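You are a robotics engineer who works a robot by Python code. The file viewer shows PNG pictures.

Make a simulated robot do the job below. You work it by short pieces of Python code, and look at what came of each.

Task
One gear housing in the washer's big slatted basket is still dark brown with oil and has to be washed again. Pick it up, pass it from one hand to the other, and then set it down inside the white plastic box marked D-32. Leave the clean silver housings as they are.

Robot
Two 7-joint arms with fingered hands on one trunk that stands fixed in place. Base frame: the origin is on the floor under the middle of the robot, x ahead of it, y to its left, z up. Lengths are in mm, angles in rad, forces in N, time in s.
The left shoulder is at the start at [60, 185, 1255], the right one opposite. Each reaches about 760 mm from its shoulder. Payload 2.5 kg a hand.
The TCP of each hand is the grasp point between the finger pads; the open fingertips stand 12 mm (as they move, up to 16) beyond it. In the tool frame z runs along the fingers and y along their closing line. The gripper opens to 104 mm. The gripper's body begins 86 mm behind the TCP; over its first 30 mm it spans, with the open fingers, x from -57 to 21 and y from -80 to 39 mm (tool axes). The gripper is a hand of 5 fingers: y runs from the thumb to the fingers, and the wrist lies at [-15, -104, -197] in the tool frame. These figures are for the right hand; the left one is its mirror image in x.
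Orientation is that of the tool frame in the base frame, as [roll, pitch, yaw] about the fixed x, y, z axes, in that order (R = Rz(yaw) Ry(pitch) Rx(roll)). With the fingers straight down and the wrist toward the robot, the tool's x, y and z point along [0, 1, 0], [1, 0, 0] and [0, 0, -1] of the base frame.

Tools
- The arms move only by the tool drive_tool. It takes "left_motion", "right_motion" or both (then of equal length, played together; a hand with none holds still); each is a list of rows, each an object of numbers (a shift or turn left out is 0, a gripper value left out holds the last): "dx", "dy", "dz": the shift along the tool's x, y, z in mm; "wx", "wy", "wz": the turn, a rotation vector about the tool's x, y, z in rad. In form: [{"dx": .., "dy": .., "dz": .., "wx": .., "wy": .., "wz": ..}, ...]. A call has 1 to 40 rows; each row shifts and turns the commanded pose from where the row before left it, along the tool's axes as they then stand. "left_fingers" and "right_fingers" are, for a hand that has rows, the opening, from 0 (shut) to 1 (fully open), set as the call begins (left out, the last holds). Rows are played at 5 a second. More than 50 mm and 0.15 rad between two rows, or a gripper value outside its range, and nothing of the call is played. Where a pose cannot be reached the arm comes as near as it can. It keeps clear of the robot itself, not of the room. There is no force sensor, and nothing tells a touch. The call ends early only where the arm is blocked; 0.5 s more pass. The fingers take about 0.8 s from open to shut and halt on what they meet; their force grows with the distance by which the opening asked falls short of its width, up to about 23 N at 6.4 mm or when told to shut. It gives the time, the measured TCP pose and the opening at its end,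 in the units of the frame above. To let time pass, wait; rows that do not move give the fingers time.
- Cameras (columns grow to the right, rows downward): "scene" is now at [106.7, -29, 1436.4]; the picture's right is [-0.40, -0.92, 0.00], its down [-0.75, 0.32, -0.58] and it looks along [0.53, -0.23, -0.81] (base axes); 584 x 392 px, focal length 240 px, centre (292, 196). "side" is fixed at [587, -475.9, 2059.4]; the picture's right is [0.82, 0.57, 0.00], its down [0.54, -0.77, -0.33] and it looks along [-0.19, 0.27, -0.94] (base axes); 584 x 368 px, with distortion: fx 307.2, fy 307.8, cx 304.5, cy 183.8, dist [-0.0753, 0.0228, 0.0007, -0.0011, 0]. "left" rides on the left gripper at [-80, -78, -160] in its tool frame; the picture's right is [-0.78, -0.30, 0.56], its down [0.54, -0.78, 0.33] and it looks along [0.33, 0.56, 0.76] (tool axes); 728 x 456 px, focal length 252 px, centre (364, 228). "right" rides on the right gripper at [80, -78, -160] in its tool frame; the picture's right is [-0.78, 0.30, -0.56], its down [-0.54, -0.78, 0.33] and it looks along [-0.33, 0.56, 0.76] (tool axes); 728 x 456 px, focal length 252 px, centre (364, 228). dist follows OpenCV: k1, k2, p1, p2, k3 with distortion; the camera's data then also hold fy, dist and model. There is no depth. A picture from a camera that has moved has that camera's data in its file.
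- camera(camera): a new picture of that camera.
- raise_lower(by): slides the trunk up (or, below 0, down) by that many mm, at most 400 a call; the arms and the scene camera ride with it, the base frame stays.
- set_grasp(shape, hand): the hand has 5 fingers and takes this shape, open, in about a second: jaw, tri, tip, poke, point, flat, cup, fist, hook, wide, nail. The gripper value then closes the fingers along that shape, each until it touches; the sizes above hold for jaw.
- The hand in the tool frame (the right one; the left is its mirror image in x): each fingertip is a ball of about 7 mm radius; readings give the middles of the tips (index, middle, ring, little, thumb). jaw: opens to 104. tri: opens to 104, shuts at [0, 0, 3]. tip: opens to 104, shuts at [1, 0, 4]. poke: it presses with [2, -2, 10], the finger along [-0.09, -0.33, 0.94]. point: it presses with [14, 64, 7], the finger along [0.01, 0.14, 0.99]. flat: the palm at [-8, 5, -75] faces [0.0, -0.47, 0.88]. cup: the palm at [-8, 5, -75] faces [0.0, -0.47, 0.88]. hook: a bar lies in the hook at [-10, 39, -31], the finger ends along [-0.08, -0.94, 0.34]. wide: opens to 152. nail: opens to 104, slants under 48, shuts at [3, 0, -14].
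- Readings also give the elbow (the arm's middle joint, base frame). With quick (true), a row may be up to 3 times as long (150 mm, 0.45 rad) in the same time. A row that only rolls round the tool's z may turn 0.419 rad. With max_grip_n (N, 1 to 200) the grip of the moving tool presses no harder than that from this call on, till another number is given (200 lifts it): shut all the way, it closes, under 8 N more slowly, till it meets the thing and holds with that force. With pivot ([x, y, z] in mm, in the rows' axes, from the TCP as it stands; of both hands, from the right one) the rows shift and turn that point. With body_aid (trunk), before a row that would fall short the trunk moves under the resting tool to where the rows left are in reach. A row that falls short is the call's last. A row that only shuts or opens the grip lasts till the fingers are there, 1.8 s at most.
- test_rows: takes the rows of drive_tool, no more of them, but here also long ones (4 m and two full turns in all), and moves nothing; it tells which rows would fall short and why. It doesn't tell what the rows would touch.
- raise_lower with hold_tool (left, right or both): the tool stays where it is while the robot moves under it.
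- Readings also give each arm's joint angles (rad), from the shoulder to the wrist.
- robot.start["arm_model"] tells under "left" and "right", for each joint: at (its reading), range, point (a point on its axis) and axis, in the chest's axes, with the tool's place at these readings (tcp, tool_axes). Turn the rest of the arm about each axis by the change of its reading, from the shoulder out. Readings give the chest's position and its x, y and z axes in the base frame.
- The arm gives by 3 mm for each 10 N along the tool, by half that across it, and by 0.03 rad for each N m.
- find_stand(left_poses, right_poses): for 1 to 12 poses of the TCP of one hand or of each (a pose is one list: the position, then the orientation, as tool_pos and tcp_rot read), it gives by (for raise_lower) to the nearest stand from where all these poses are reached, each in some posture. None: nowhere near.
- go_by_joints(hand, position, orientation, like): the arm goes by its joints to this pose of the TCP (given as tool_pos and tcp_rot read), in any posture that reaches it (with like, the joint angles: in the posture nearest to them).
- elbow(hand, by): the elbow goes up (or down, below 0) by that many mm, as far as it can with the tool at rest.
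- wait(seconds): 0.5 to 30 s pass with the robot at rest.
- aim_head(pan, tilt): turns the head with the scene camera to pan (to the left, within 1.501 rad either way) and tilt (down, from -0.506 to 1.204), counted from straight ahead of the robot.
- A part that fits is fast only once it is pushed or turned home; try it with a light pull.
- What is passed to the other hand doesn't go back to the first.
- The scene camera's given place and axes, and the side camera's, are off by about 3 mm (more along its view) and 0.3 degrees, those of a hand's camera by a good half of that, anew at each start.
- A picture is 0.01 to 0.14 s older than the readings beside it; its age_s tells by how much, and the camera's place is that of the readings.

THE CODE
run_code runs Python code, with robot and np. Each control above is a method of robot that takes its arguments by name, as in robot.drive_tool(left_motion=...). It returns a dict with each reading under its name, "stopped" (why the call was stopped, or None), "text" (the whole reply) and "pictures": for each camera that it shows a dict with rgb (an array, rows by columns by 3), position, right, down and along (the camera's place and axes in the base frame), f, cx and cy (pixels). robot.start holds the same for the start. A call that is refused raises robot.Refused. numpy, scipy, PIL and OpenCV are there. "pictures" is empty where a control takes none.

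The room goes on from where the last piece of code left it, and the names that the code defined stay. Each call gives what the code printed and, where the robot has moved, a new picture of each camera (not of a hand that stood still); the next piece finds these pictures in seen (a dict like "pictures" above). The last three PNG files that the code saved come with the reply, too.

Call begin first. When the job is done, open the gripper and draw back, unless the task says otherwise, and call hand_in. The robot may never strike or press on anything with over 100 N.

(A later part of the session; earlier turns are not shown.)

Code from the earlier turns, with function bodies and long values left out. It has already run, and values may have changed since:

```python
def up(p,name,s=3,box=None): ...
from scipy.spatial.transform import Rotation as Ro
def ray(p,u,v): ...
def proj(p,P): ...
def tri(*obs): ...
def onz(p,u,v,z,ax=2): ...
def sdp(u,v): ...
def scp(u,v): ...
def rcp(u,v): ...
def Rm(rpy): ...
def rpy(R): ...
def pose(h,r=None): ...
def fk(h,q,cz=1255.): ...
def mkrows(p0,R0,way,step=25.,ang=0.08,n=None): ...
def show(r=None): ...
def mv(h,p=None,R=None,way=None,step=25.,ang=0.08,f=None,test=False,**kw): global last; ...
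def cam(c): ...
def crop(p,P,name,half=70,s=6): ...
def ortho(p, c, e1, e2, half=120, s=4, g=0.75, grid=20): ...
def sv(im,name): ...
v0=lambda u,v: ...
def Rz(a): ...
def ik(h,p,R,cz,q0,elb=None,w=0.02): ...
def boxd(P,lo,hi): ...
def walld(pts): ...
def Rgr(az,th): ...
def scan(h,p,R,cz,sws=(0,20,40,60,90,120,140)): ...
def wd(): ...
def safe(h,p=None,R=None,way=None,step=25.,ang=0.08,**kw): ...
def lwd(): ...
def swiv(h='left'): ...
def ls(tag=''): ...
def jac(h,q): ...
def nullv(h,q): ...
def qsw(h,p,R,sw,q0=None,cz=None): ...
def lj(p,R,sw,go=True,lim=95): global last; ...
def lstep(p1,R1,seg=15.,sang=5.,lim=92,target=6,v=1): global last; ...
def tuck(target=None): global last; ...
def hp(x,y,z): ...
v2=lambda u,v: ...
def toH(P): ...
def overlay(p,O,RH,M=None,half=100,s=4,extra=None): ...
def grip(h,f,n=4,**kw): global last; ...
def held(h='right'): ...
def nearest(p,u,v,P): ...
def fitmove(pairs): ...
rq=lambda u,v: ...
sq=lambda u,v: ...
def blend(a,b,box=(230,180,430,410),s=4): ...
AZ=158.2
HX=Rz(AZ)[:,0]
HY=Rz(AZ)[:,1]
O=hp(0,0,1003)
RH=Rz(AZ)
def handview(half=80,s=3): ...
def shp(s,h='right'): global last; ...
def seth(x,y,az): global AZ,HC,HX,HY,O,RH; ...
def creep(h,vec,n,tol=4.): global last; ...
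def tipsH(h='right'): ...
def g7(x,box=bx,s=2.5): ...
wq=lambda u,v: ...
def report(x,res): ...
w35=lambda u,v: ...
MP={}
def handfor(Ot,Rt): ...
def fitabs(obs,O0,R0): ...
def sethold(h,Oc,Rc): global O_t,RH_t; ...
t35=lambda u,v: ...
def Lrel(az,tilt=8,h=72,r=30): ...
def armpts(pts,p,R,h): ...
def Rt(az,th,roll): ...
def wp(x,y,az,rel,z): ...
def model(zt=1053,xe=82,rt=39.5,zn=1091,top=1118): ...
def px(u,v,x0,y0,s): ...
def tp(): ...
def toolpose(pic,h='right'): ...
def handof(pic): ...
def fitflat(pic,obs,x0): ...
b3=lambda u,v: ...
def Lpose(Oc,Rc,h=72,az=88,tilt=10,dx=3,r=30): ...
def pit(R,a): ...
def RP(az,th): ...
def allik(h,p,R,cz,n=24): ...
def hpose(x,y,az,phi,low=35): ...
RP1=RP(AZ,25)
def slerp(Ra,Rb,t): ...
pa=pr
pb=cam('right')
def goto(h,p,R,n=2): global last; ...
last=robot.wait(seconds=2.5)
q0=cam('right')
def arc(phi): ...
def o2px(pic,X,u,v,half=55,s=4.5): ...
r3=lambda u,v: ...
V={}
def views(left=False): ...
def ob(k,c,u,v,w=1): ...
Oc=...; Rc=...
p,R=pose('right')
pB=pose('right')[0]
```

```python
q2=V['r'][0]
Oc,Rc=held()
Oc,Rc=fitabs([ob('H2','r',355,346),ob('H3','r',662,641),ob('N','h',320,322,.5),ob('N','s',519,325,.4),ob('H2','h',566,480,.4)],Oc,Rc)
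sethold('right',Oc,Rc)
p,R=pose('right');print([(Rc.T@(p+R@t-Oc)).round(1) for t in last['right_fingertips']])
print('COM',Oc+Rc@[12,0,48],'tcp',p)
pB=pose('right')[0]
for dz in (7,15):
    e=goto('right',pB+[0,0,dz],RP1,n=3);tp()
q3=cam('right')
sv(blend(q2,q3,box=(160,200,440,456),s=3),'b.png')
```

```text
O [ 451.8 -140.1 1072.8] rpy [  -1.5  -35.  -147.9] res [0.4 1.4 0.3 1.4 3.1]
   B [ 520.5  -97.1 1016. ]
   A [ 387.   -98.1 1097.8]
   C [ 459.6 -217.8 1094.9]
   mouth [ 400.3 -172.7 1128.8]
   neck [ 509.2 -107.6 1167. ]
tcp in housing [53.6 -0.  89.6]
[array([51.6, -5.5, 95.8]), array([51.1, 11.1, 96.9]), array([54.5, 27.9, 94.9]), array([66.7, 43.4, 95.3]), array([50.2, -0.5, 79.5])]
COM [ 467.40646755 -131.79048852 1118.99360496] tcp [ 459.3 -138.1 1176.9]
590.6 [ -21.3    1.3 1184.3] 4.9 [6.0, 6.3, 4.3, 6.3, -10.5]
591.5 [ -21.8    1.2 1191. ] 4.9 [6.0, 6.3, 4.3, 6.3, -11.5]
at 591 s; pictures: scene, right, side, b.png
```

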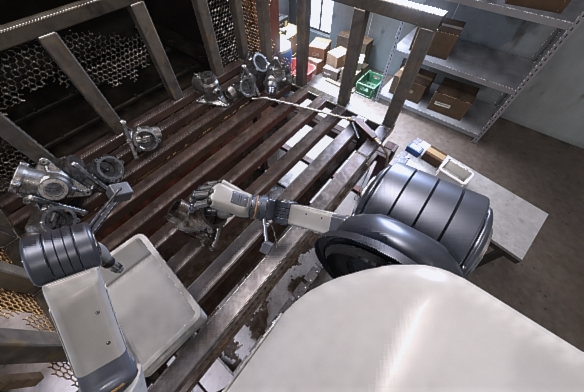

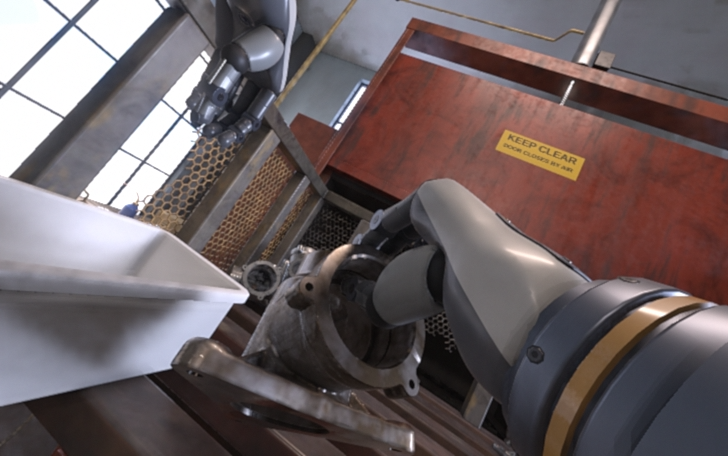

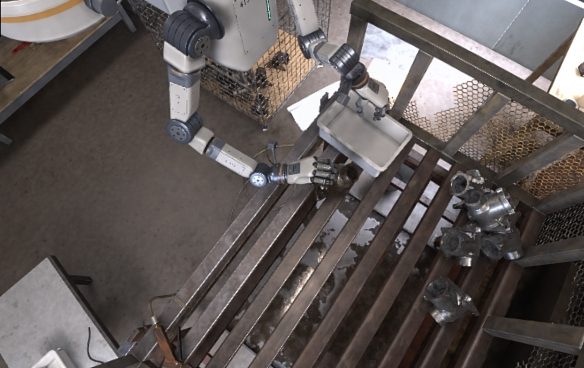

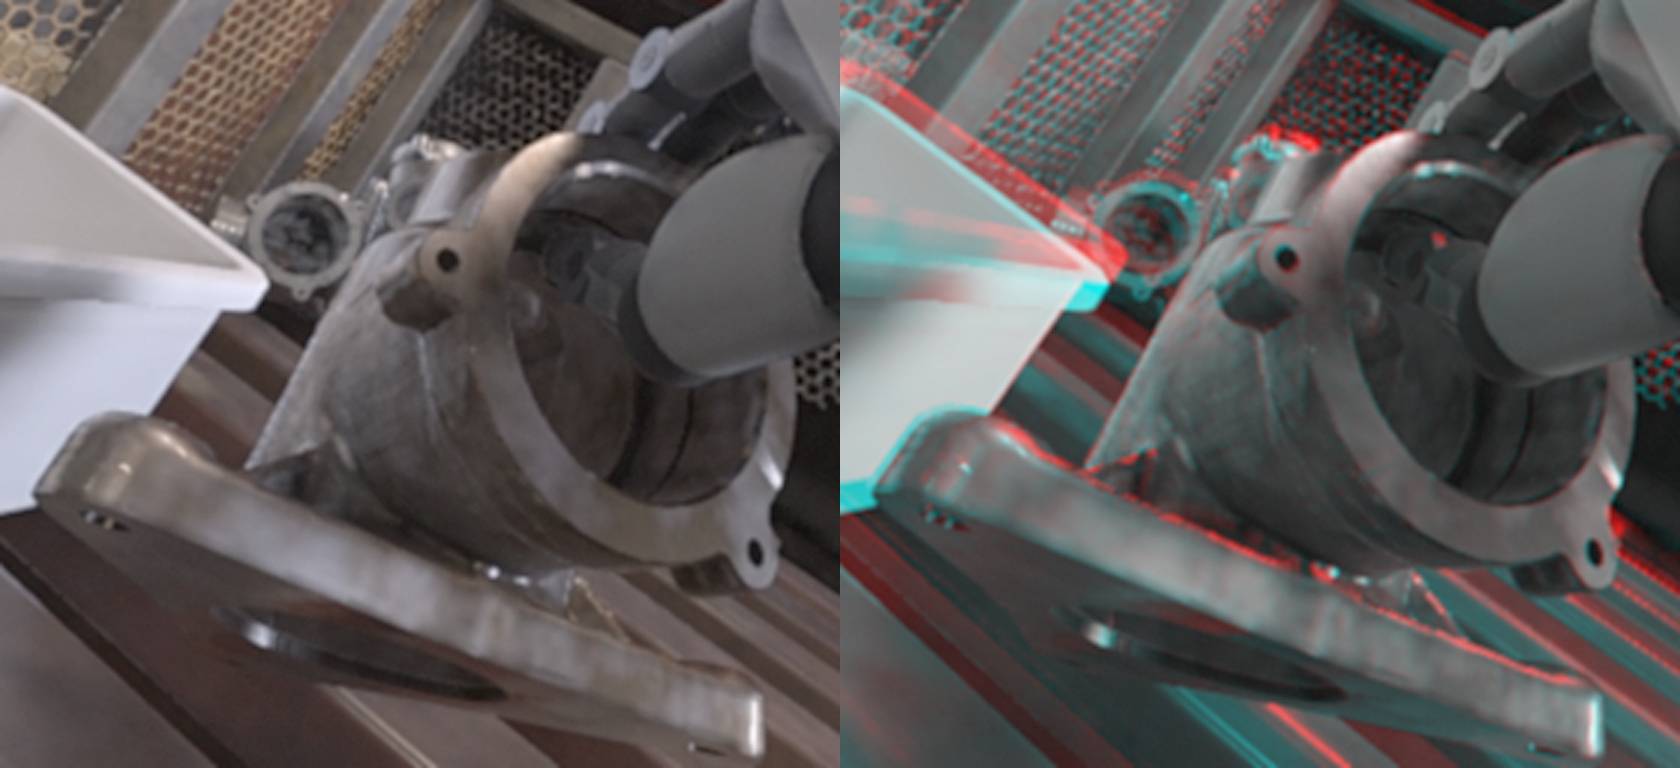

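```python
def hand_at(x,y,az,phi,low=30):
    Oc,Rc=hpose(x,y,az,phi,low)
    az0=np.degrees(np.arctan2(held()[1][1,0],held()[1][0,0]))
    return handfor(Oc,Rc)
Oc,Rc=held()
p0,R0=pose('right')
R1=RP(AZ+20,17)
p1=np.array([385,-200,1186.])
mv('right',p1,R1,test=True)
mv('right',p1,R1,step=7,ang=0.03)
q4=cam('right')
sv(blend(q3,q4,box=(160,200,440,456),s=3),'b.png');print(last['right_fingertips'])
Oc,Rc=held();print(Oc,np.degrees(rpy(Rc)),Oc+Rc@[-99,0,-3],Oc+Rc@[0,0,115])
```

```text
every row is in reach
right fingertips at the last pose, as now bent (base frame): [[383.0, -192.0, 1192.0], [397.0, -202.0, 1192.0], [408.0, -214.0, 1191.0], [414.0, -233.0, 1197.0], [384.0, -200.0, 1176.0]]
t 594.8 stopped None chest [1.5, -0.8, 1533.8]
  left [455.0, 58.5, 1242.7] [3.14, 0.002, 1.955] w 29.0 elb [177.0, 153.9, 1290.9] q [0.382, -0.075, -0.522, 1.902, -0.387, -1.833, 0.74]
  right [384.1, -200.4, 1186.7] [1.872, 0.008, 2.511] w 4.9 elb [71.7, -345.0, 1313.0] q [-0.028, 0.66, -0.33, 1.014, -0.194, 1.422, 0.778]
[[5.1, 6.0, 3.3], [-11.5, 6.3, 3.3], [-28.1, 4.3, -1.0], [-43.2, 6.3, -13.5], [0.5, -11.5, 1.5]]
[ 386.60177388 -194.45591409 1082.50950328] [  -1.10876018  -27.47258335 -128.27834264] [ 440.11182967 -126.55404198 1034.1772191 ] [ 421.2074399  -154.19564062 1184.52204299]
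at 595 s; pictures: scene, right, side, b.png
```

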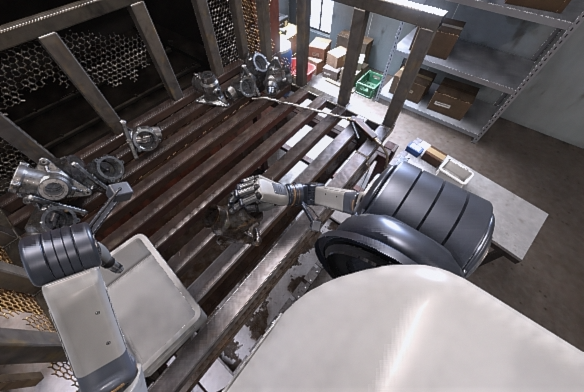

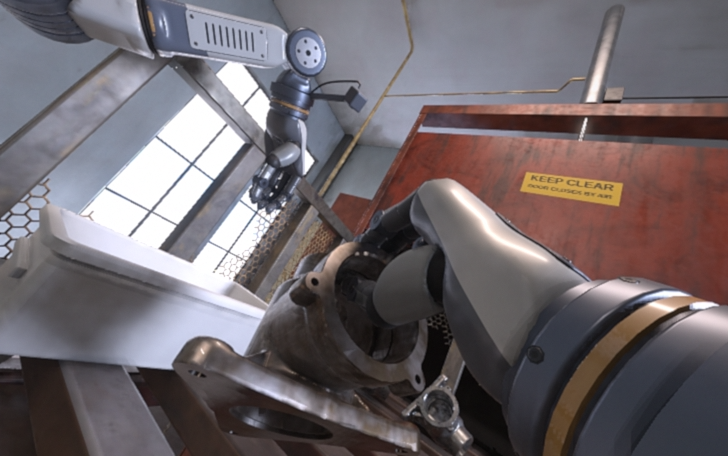

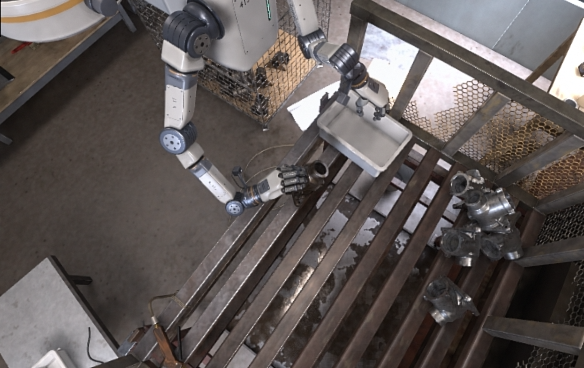

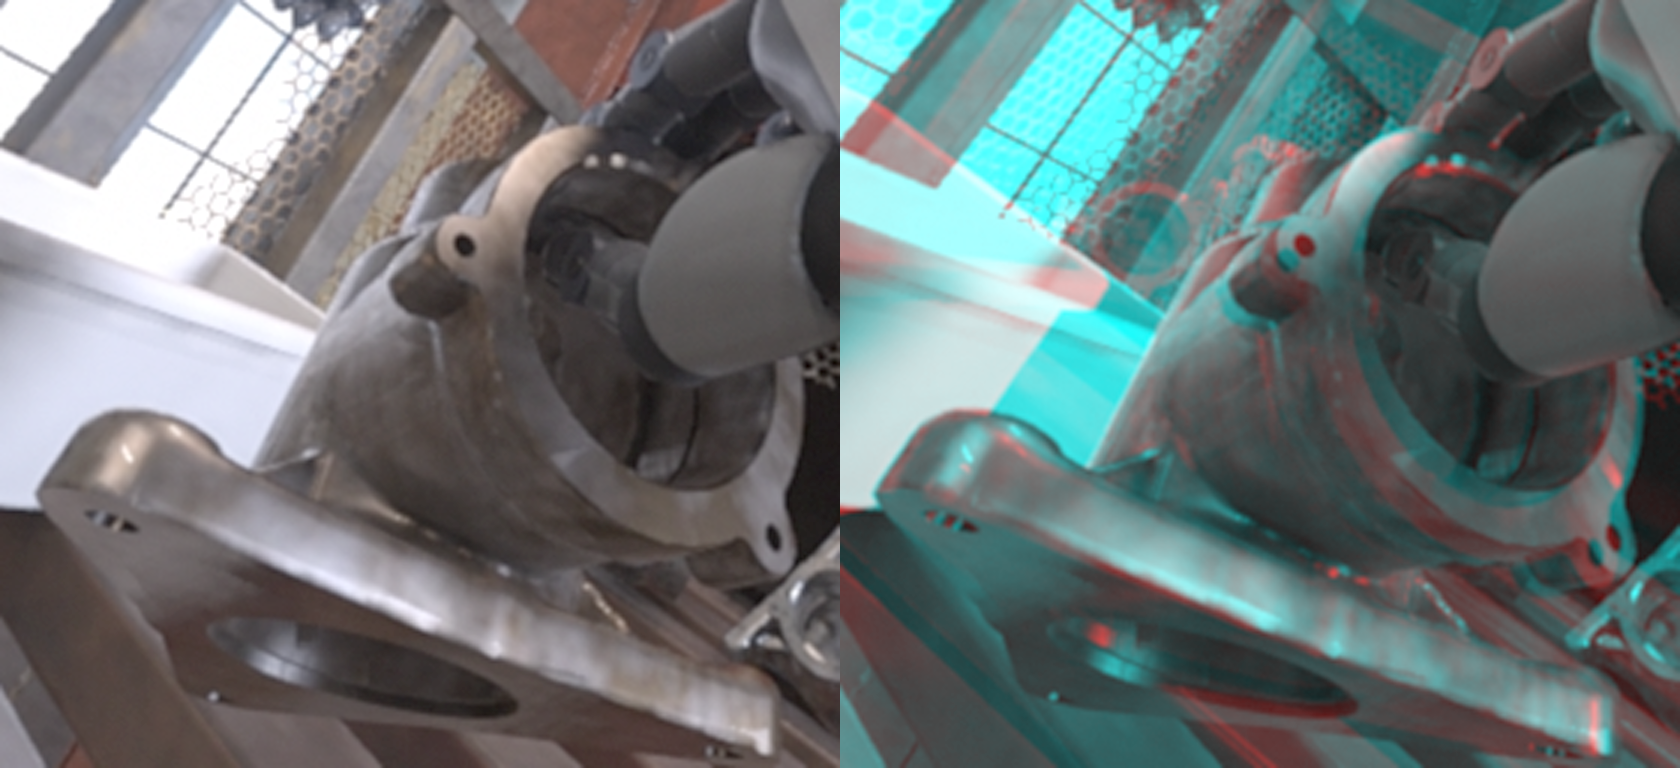

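```python
views()
print(toH(pose('right')[0]))
```

```text
[  74.9   10.6 1186.7]
at 595 s; pictures: r.png, s.png, h.png
```

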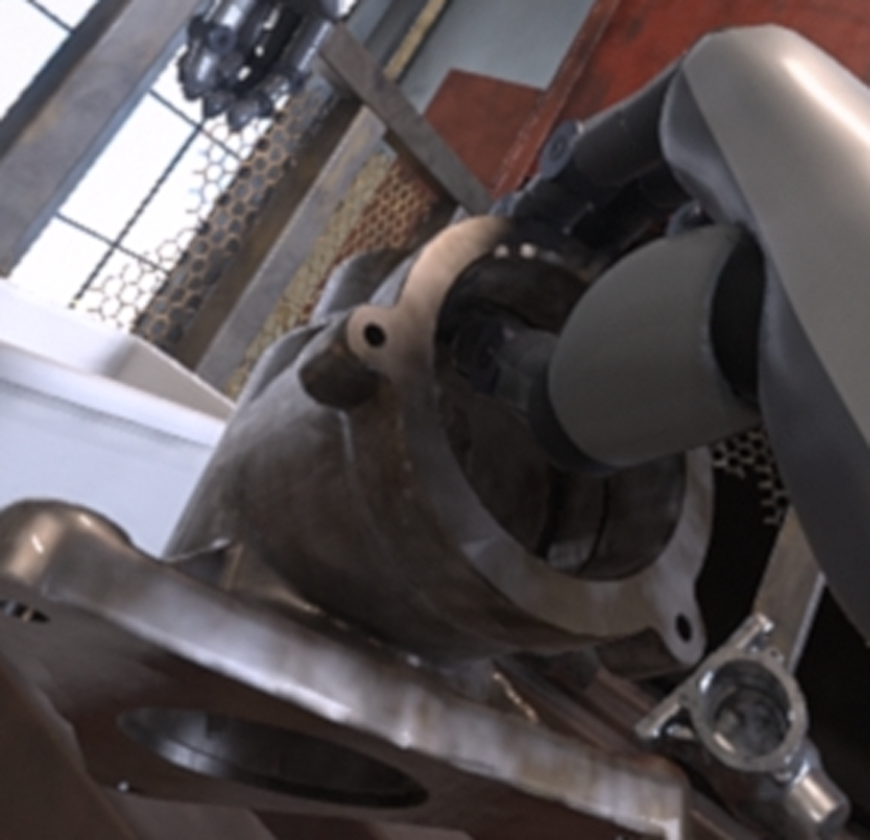

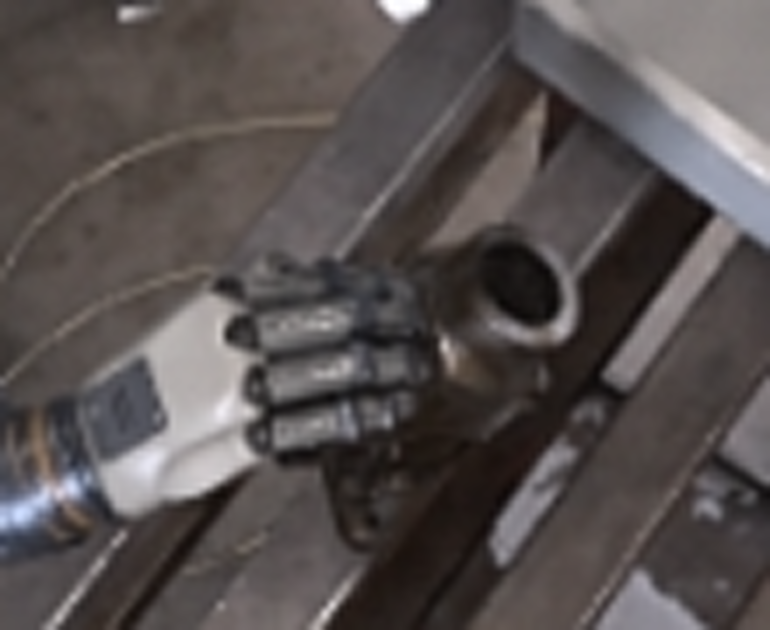

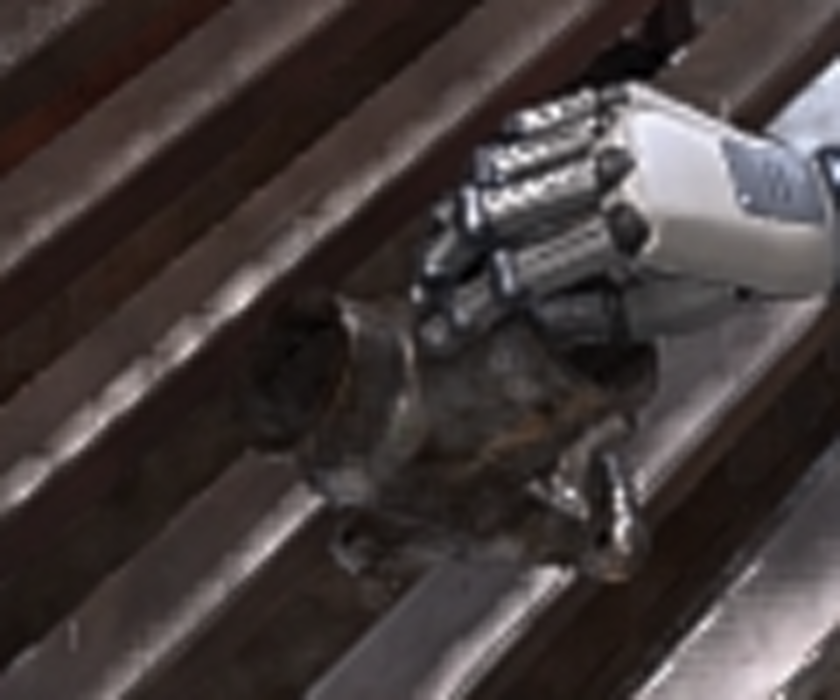

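```python
Oc,Rc=held()
Oc,Rc=fitabs([ob('H2','r',374,335),ob('H3','r',684,627),ob('N','h',297,375,.5),ob('N','s',523,285,.5),ob('C','s',363,519,.4),ob('B','h',352,535,.4)],Oc,Rc)
sethold('right',Oc,Rc)
p,R=pose('right');print([(Rc.T@(p+R@t-Oc)).round(1) for t in last['right_fingertips']])
for azr in (80,95):
  for h in (72,150):
    PL,QL=Lpose(Oc,Rc,h=h,az=azr,tilt=8);s=''
    for sw in (10,20,30):
        q,e,pts,m=qsw('left',PL,QL,sw);s+=' | e%.0f m%.2f w%.0f'%(e,m,walld(pts))
    print(azr,h,PL.round(),s,q.round(2),pts[5].round())
```

```text
O [ 380.1 -201.7 1077.9] rpy [  -1.6  -34.1 -126.9] res [0.3 0.5 0.6 1.5 1.5 0.4]
   B [ 429.3 -136.1 1022.3]
   A [ 304.4 -185.9 1102.5]
   C [ 415.  -271.7 1099.3]
   mouth [ 343.3 -251.2 1133. ]
   neck [ 421.4 -152.  1173. ]
tcp in housing [58.2 -0.1 92. ]
[array([56.9, -5.5, 98.5]), array([56.8, 11.1, 99.5]), array([60.3, 27.9, 97. ]), array([72.7, 43.1, 95.9]), array([53.5, -0.2, 81.4])]
80 72 [ 425. -194. 1141.]  | e0 m0.18 w127 | e0 m0.24 w116 | e0 m0.28 w105 [ 0.7  -0.12 -0.85  0.77  1.43 -0.82 -0.4 ] [ 444.  -11. 1268.]
80 150 [ 453. -160. 1206.]  | e0 m0.25 w108 | e0 m0.32 w93 | e0 m0.38 w79 [ 0.75 -0.02 -0.75  0.98  1.34 -0.99 -0.22] [ 472.   23. 1332.]
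95 72 [ 429. -189. 1137.]  | e0 m0.20 w128 | e0 m0.26 w113 | e0 m0.31 w100 [ 0.67 -0.09 -0.88  0.91  1.13 -0.81  0.1 ] [ 432.  -19. 1282.]
95 150 [ 457. -155. 1202.]  | e0 m0.25 w110 | e0 m0.33 w92 | e0 m0.40 w76 [ 0.73 -0.01 -0.77  1.09  1.1  -1.01  0.2 ] [ 460.   15. 1346.]
at 595 s; pictures: none, as the robot has not moved
```

```python
PH,QH=Lpose(Oc,Rc,h=180,az=88,tilt=8)
print(PH,np.degrees(rpy(QH)))
p0,R0=pose('left')
q5=cam('right')
ok=lstep((460,-70,1245),slerp(R0,QH,0.4),seg=18,sang=5,lim=82)
q6=cam('right')
sv(blend(q5,q6,box=(160,200,440,456),s=3),'b.png');print(last['right_fingertips'])
```

```text
[ 466.34649526 -144.91425794 1228.41705332] [179.93886063  42.1642166   50.68881104]
1 [456.5, 42.1, 1243.4] yaw 19 elb [182.1, 163.6, 1292.6] sw 7>11 wall 114>103 1533.7
2 [454.3, 26.8, 1244.8] yaw 16 elb [191.8, 168.0, 1297.5] sw 11>14 wall 103>94 1533.8
3 [457.9, 9.5, 1241.8] yaw 14 elb [190.0, 169.2, 1297.6] sw 14>14 wall 94>92 1533.9
4 [457.8, -6.2, 1243.1] yaw 11 elb [188.5, 146.7, 1298.3] sw 5>8 wall 124>115 1534.1
5 [457.7, -21.1, 1244.1] yaw 7 elb [191.8, 154.1, 1299.4] sw 8>11 wall 115>103 1532.6
6 [458.4, -35.8, 1243.5] yaw 5 elb [202.1, 162.6, 1303.5] sw 11>14 wall 104>96 1533.1
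7 [458.6, -55.2, 1245.9] yaw 2 elb [212.1, 162.5, 1310.3] sw 14>18 wall 95>86 1532.8
8 [461.1, -70.2, 1245.9] yaw -1 elb [206.1, 153.6, 1308.8] sw 11>14 wall 109>101 1533.0
end 606.8 [461.1, -70.4, 1245.7] [-3.042, 0.288, 1.559] elb [206.8, 154.3, 1304.6] sw 14 wall 101 [0.515, -0.079, -0.613, 1.721, 0.113, -1.581, 0.756] 1533.0 None
[[6.1, 5.1, 3.1], [-12.3, 6.0, 3.2], [-28.1, 4.3, -1.0], [-43.2, 6.3, -13.5], [0.2, -11.5, 2.5]]
at 607 s; pictures: scene, left, side, b.png
```

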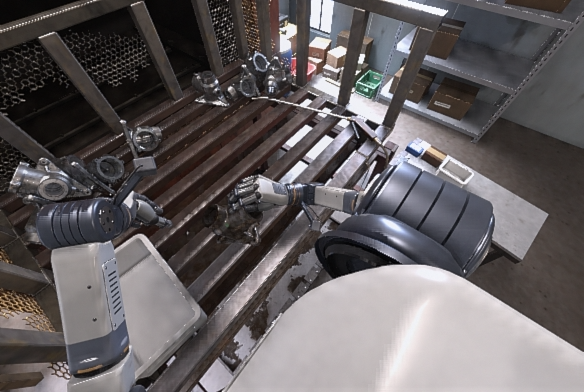

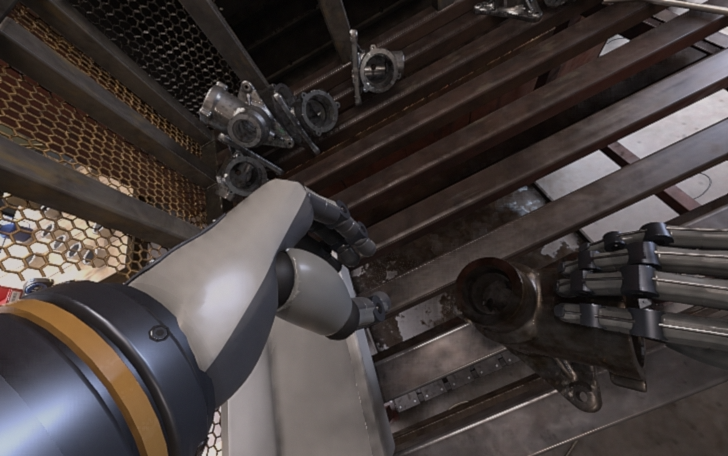

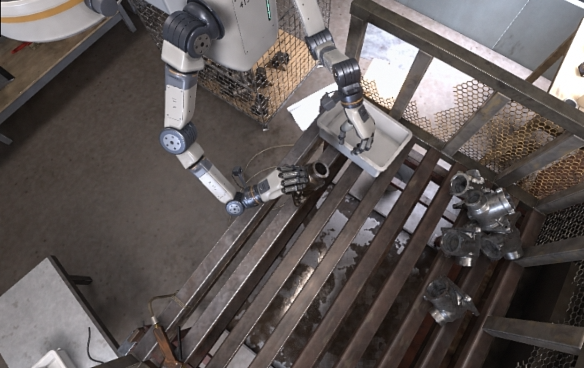

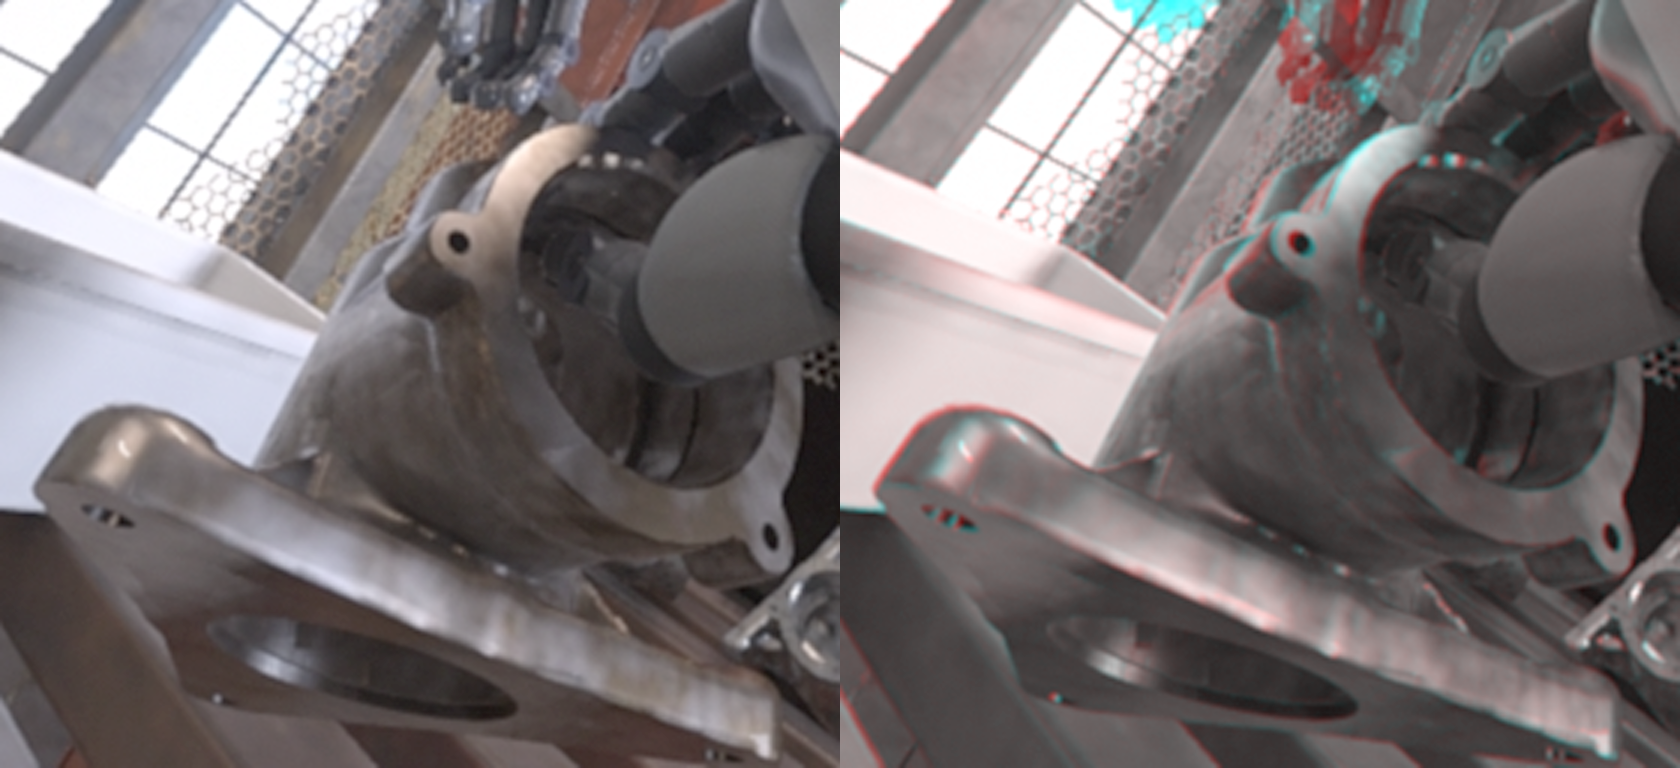

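```python
ok=lstep(PH,QH,seg=18,sang=6,lim=80)
if ok:
    P2,Q2=Lpose(Oc,Rc,h=150,az=88,tilt=8)
    ok=lstep(P2,Q2,seg=16,sang=6,lim=80)
views(left=True)
sv(overlay(V['l'][0],Oc,Rc,half=110,s=4),'h.png')
```

```text
1 [462.4, -78.9, 1243.5] yaw -5 elb [212.9, 163.5, 1311.1] sw 14>16 wall 101>89 1533.4
2 [461.9, -88.3, 1240.9] yaw -9 elb [207.2, 155.3, 1306.0] sw 11>13 wall 105>96 1532.9
3 [463.0, -98.1, 1238.8] yaw -14 elb [218.2, 170.2, 1313.7] sw 13>17 wall 97>80 1532.1
4 [464.5, -107.8, 1236.6] yaw -18 elb [219.6, 163.0, 1312.1] sw 10>14 wall 102>90 1532.3
5 [464.6, -118.1, 1234.9] yaw -23 elb [228.0, 171.7, 1316.3] sw 14>18 wall 90>79 1532.1
HALT 614.0 [464.6, -118.1, 1234.9] [-3.059, 0.577, 1.17] elb [228.0, 171.7, 1316.3] sw 18 wall 79 [0.597, -0.019, -0.562, 1.447, 0.681, -1.262, 0.394] 1532.1 None
origin 356 201 s 4
at 614 s; pictures: scene, left, side, r.png, l.png, h.png
```

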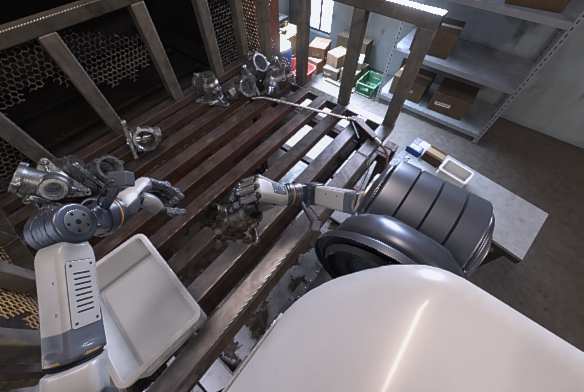

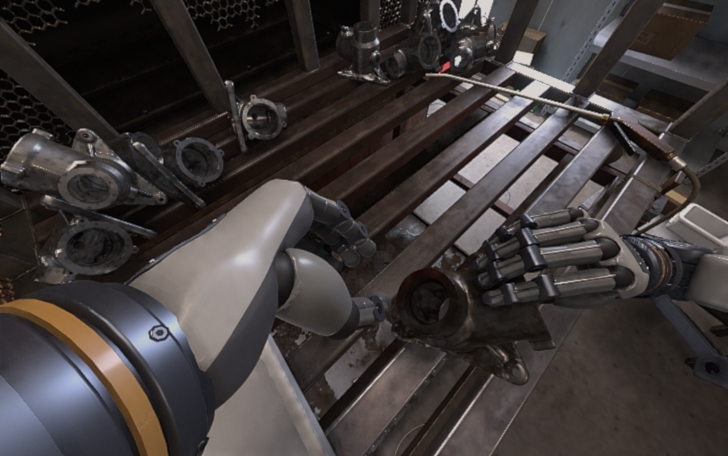

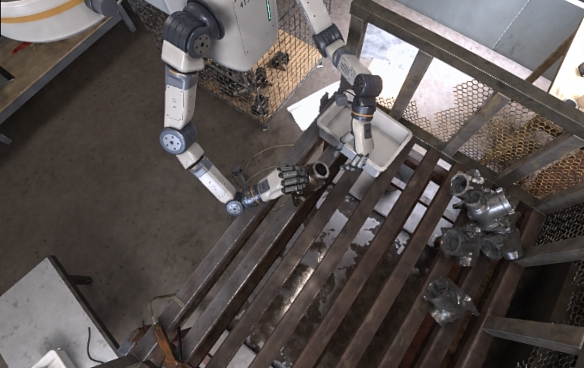

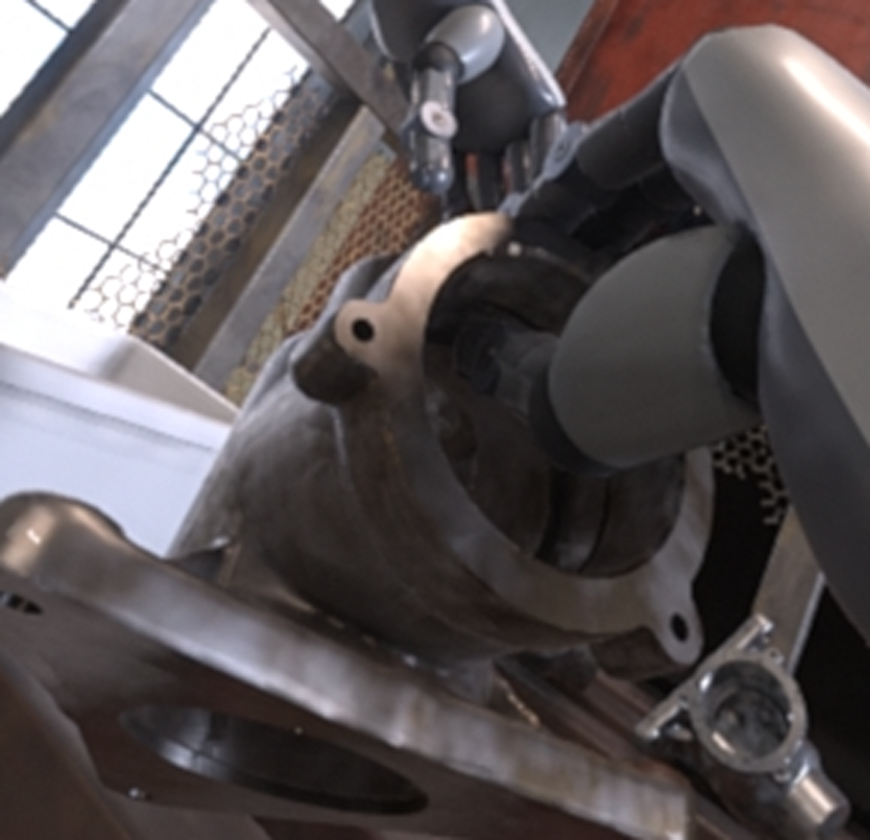

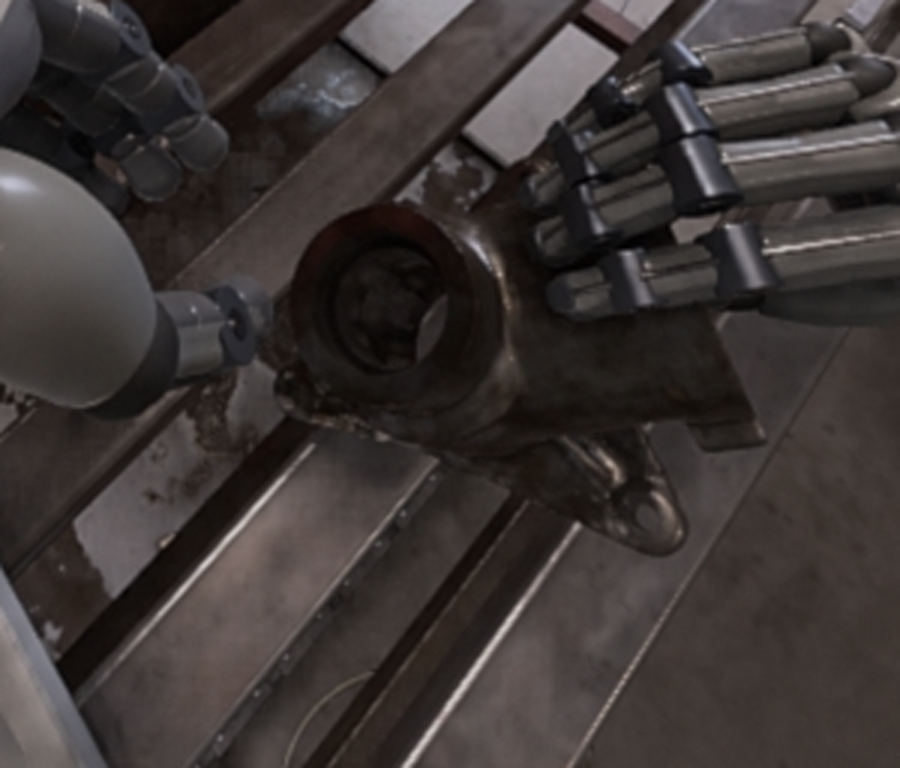

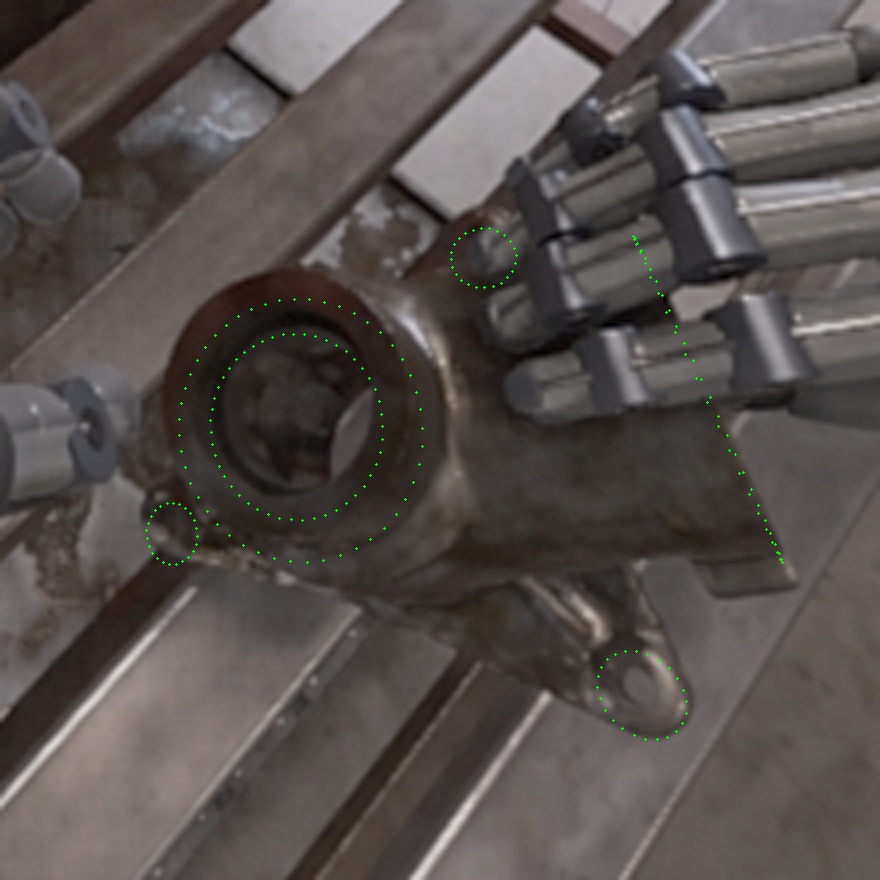

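```python
Oc,Rc=fitabs([ob('H2','r',362,330),ob('H3','r',680,627),ob('N','l',381,304,1),ob('A','l',647,514,.7),ob('B','l',290,383,.5),ob('N','s',524,285,.3)],Oc,Rc)
sethold('right',Oc,Rc)
P2,Q2=Lpose(Oc,Rc,h=150,az=90,tilt=8);print(P2)
ok=lstep(P2,Q2,seg=12,sang=5,lim=76)
views(left=True)
sv(overlay(V['l'][0],Oc,Rc,half=110,s=4),'h.png')
```

```text
O [ 385.  -202.7 1079.2] rpy [  -0.9  -33.8 -129.5] res [0.9 1.1 0.9 2.4 1.1 2.1]
   B [ 437.4 -139.3 1024.1]
   A [ 309.8 -183.9 1102.9]
   C [ 416.9 -274.  1101.1]
   mouth [ 345.7 -250.6 1133.9]
   neck [ 427.2 -154.5 1174.7]
tcp in housing [57.7 -4.5 92.3]
[ 461.34976312 -161.05746896 1205.0813141 ]
1 [464.8, -125.1, 1229.2] yaw -26 elb [215.9, 152.0, 1316.0] sw 6>10 wall 109>100 1532.1
2 [463.4, -136.3, 1222.0] yaw -29 elb [230.6, 151.3, 1321.8] sw 10>14 wall 101>94 1533.0
3 [463.2, -142.6, 1217.4] yaw -33 elb [235.3, 157.2, 1328.7] sw 14>17 wall 95>90 1532.5
4 [462.7, -150.4, 1211.6] yaw -35 elb [232.2, 132.8, 1328.9] sw 6>8 wall 113>111 1532.7
5 [461.4, -162.7, 1203.6] yaw -40 elb [239.2, 136.2, 1337.2] sw 8>13 wall 111>108 1532.3
end 621.3 [461.7, -162.5, 1203.6] [-3.13, 0.734, 0.875] elb [239.2, 136.2, 1337.2] sw 13 wall 108 [0.688, -0.152, -0.497, 0.986, 0.993, -1.136, -0.093] 1532.3 None
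origin 321 210 s 4
at 621 s; pictures: scene, left, side, r.png, l.png, h.png
```

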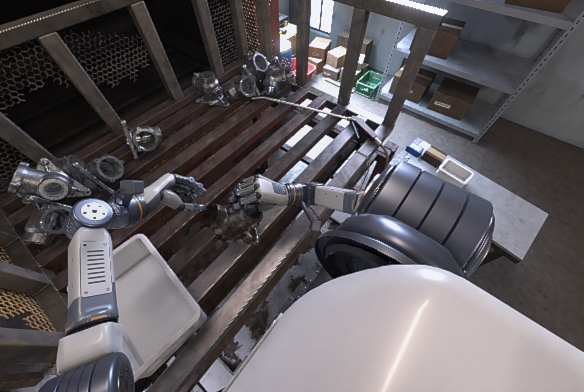

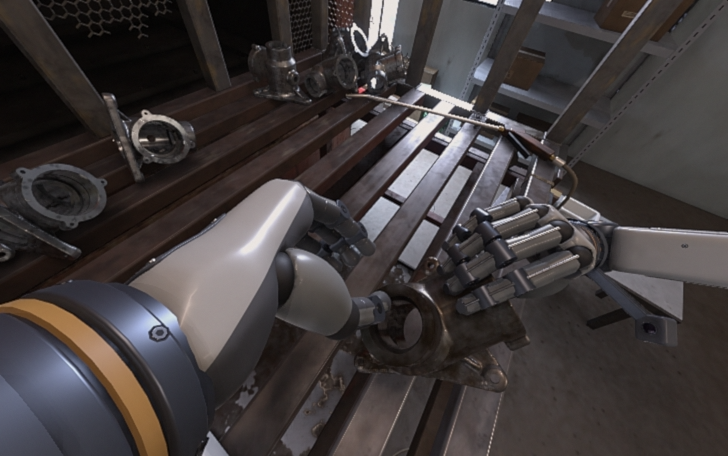

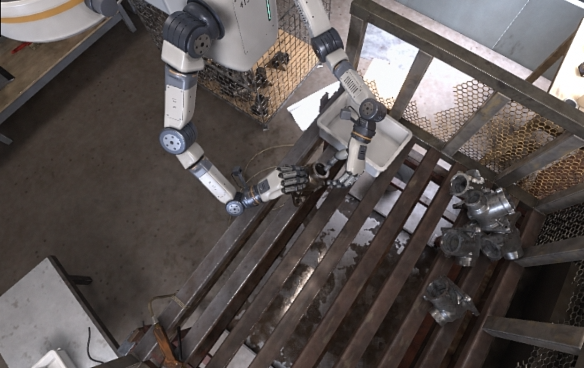

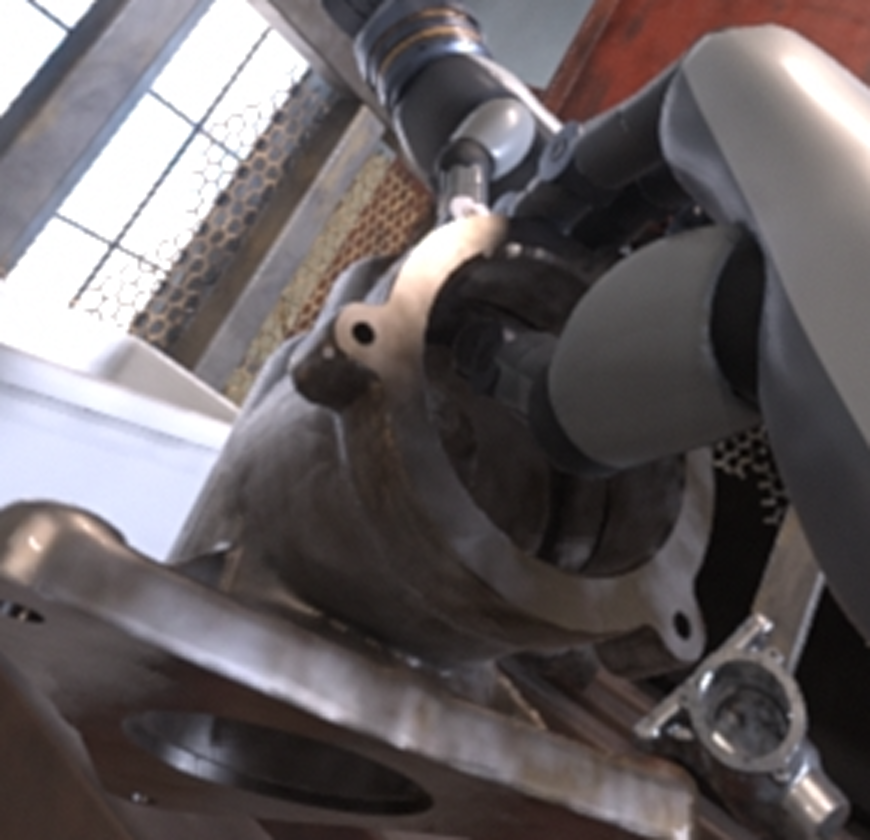

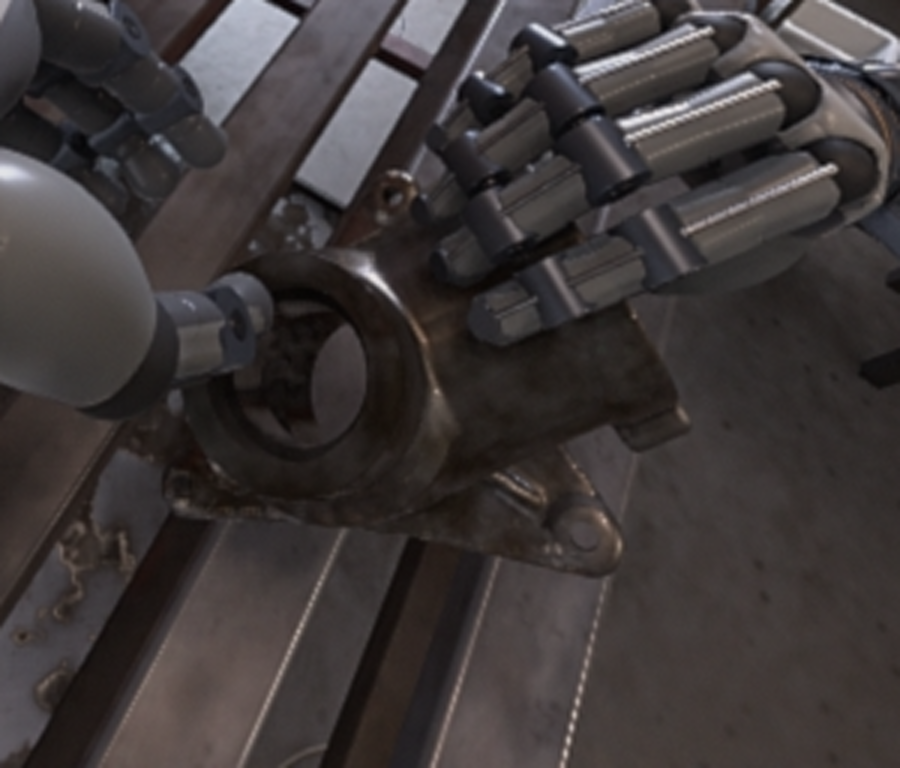

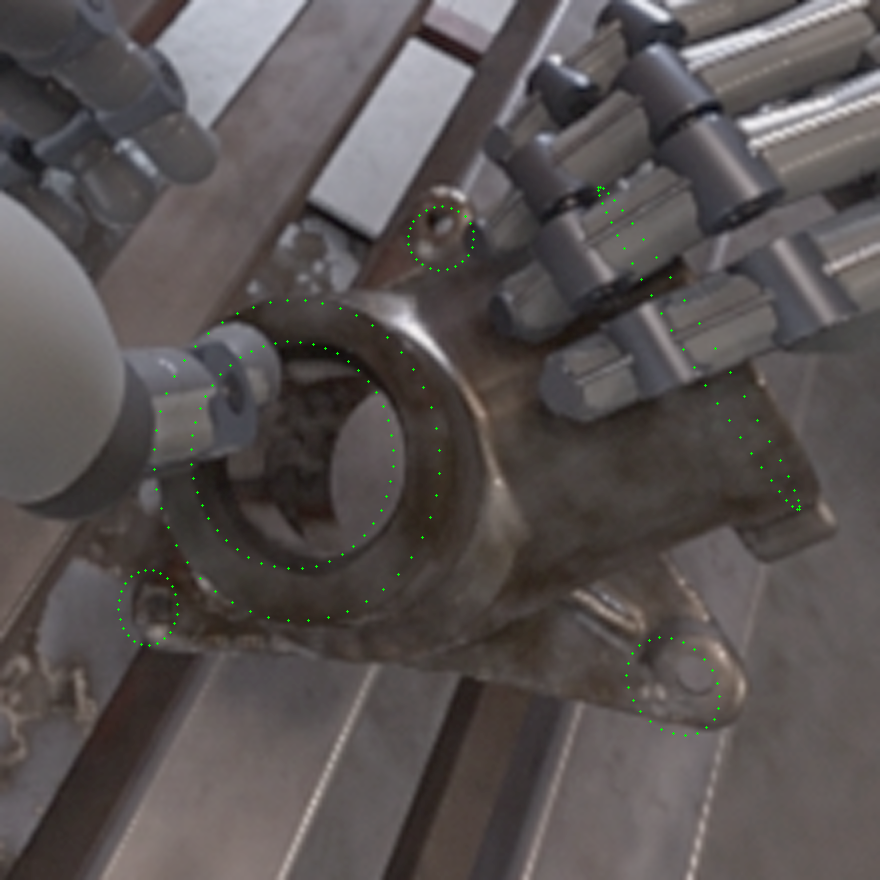

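```python
s=V['s'][0];u,v=proj(s,Oc+Rc@[0,0,115])[0]
Oc,Rc=fitabs([ob('H2','r',362,333,.5),ob('H3','r',683,625,.5),ob('N','l',292,373,1),ob('A','l',583,536,1),ob('C','l',393,195,.8),ob('B','l',184,487,.6)],Oc,Rc)
sethold('right',Oc,Rc)
sv(overlay(V['l'][0],Oc,Rc,half=110,s=4),'l.png')
sv(overlay(V['h'][0],Oc,Rc,half=50,s=8),'h.png')
sv(overlay(V['s'][0],Oc,Rc,half=45,s=8),'s.png')
def tl():
    p,R=pose('left');print(last['clock'],'tcp',(Rc.T@(p-Oc)).round(1),'w',last['left_width'],'tips',[(Rc.T@(p+R@t-Oc)).round().tolist() for t in last['left_fingertips']],'wall %.0f'%lwd(),last['stopped'])
tl()
```

```text
O [ 384.9 -205.7 1080.5] rpy [   0.2  -34.2 -128.7] res [1.7 1.9 0.6 1.1 2.  0.6]
   B [ 436.1 -141.8 1024.9]
   A [ 309.  -188.6 1103.4]
   C [ 418.5 -275.8 1103.7]
   mouth [ 346.4 -253.8 1135.7]
   neck [ 425.  -155.  1175.6]
tcp in housing [55.5 -4.4 92. ]
origin 323 208 s 4
origin 182 166 s 8
origin 261 133 s 8
621.3 tcp [  1.6  33.4 147.6] w 29.0 tips [[9.0, 54.0, 144.0], [-8.0, 54.0, 142.0], [-25.0, 56.0, 144.0], [-43.0, 57.0, 152.0], [1.0, 10.0, 146.0]] wall 108 None
at 621 s; pictures: l.png, h.png, s.png
```

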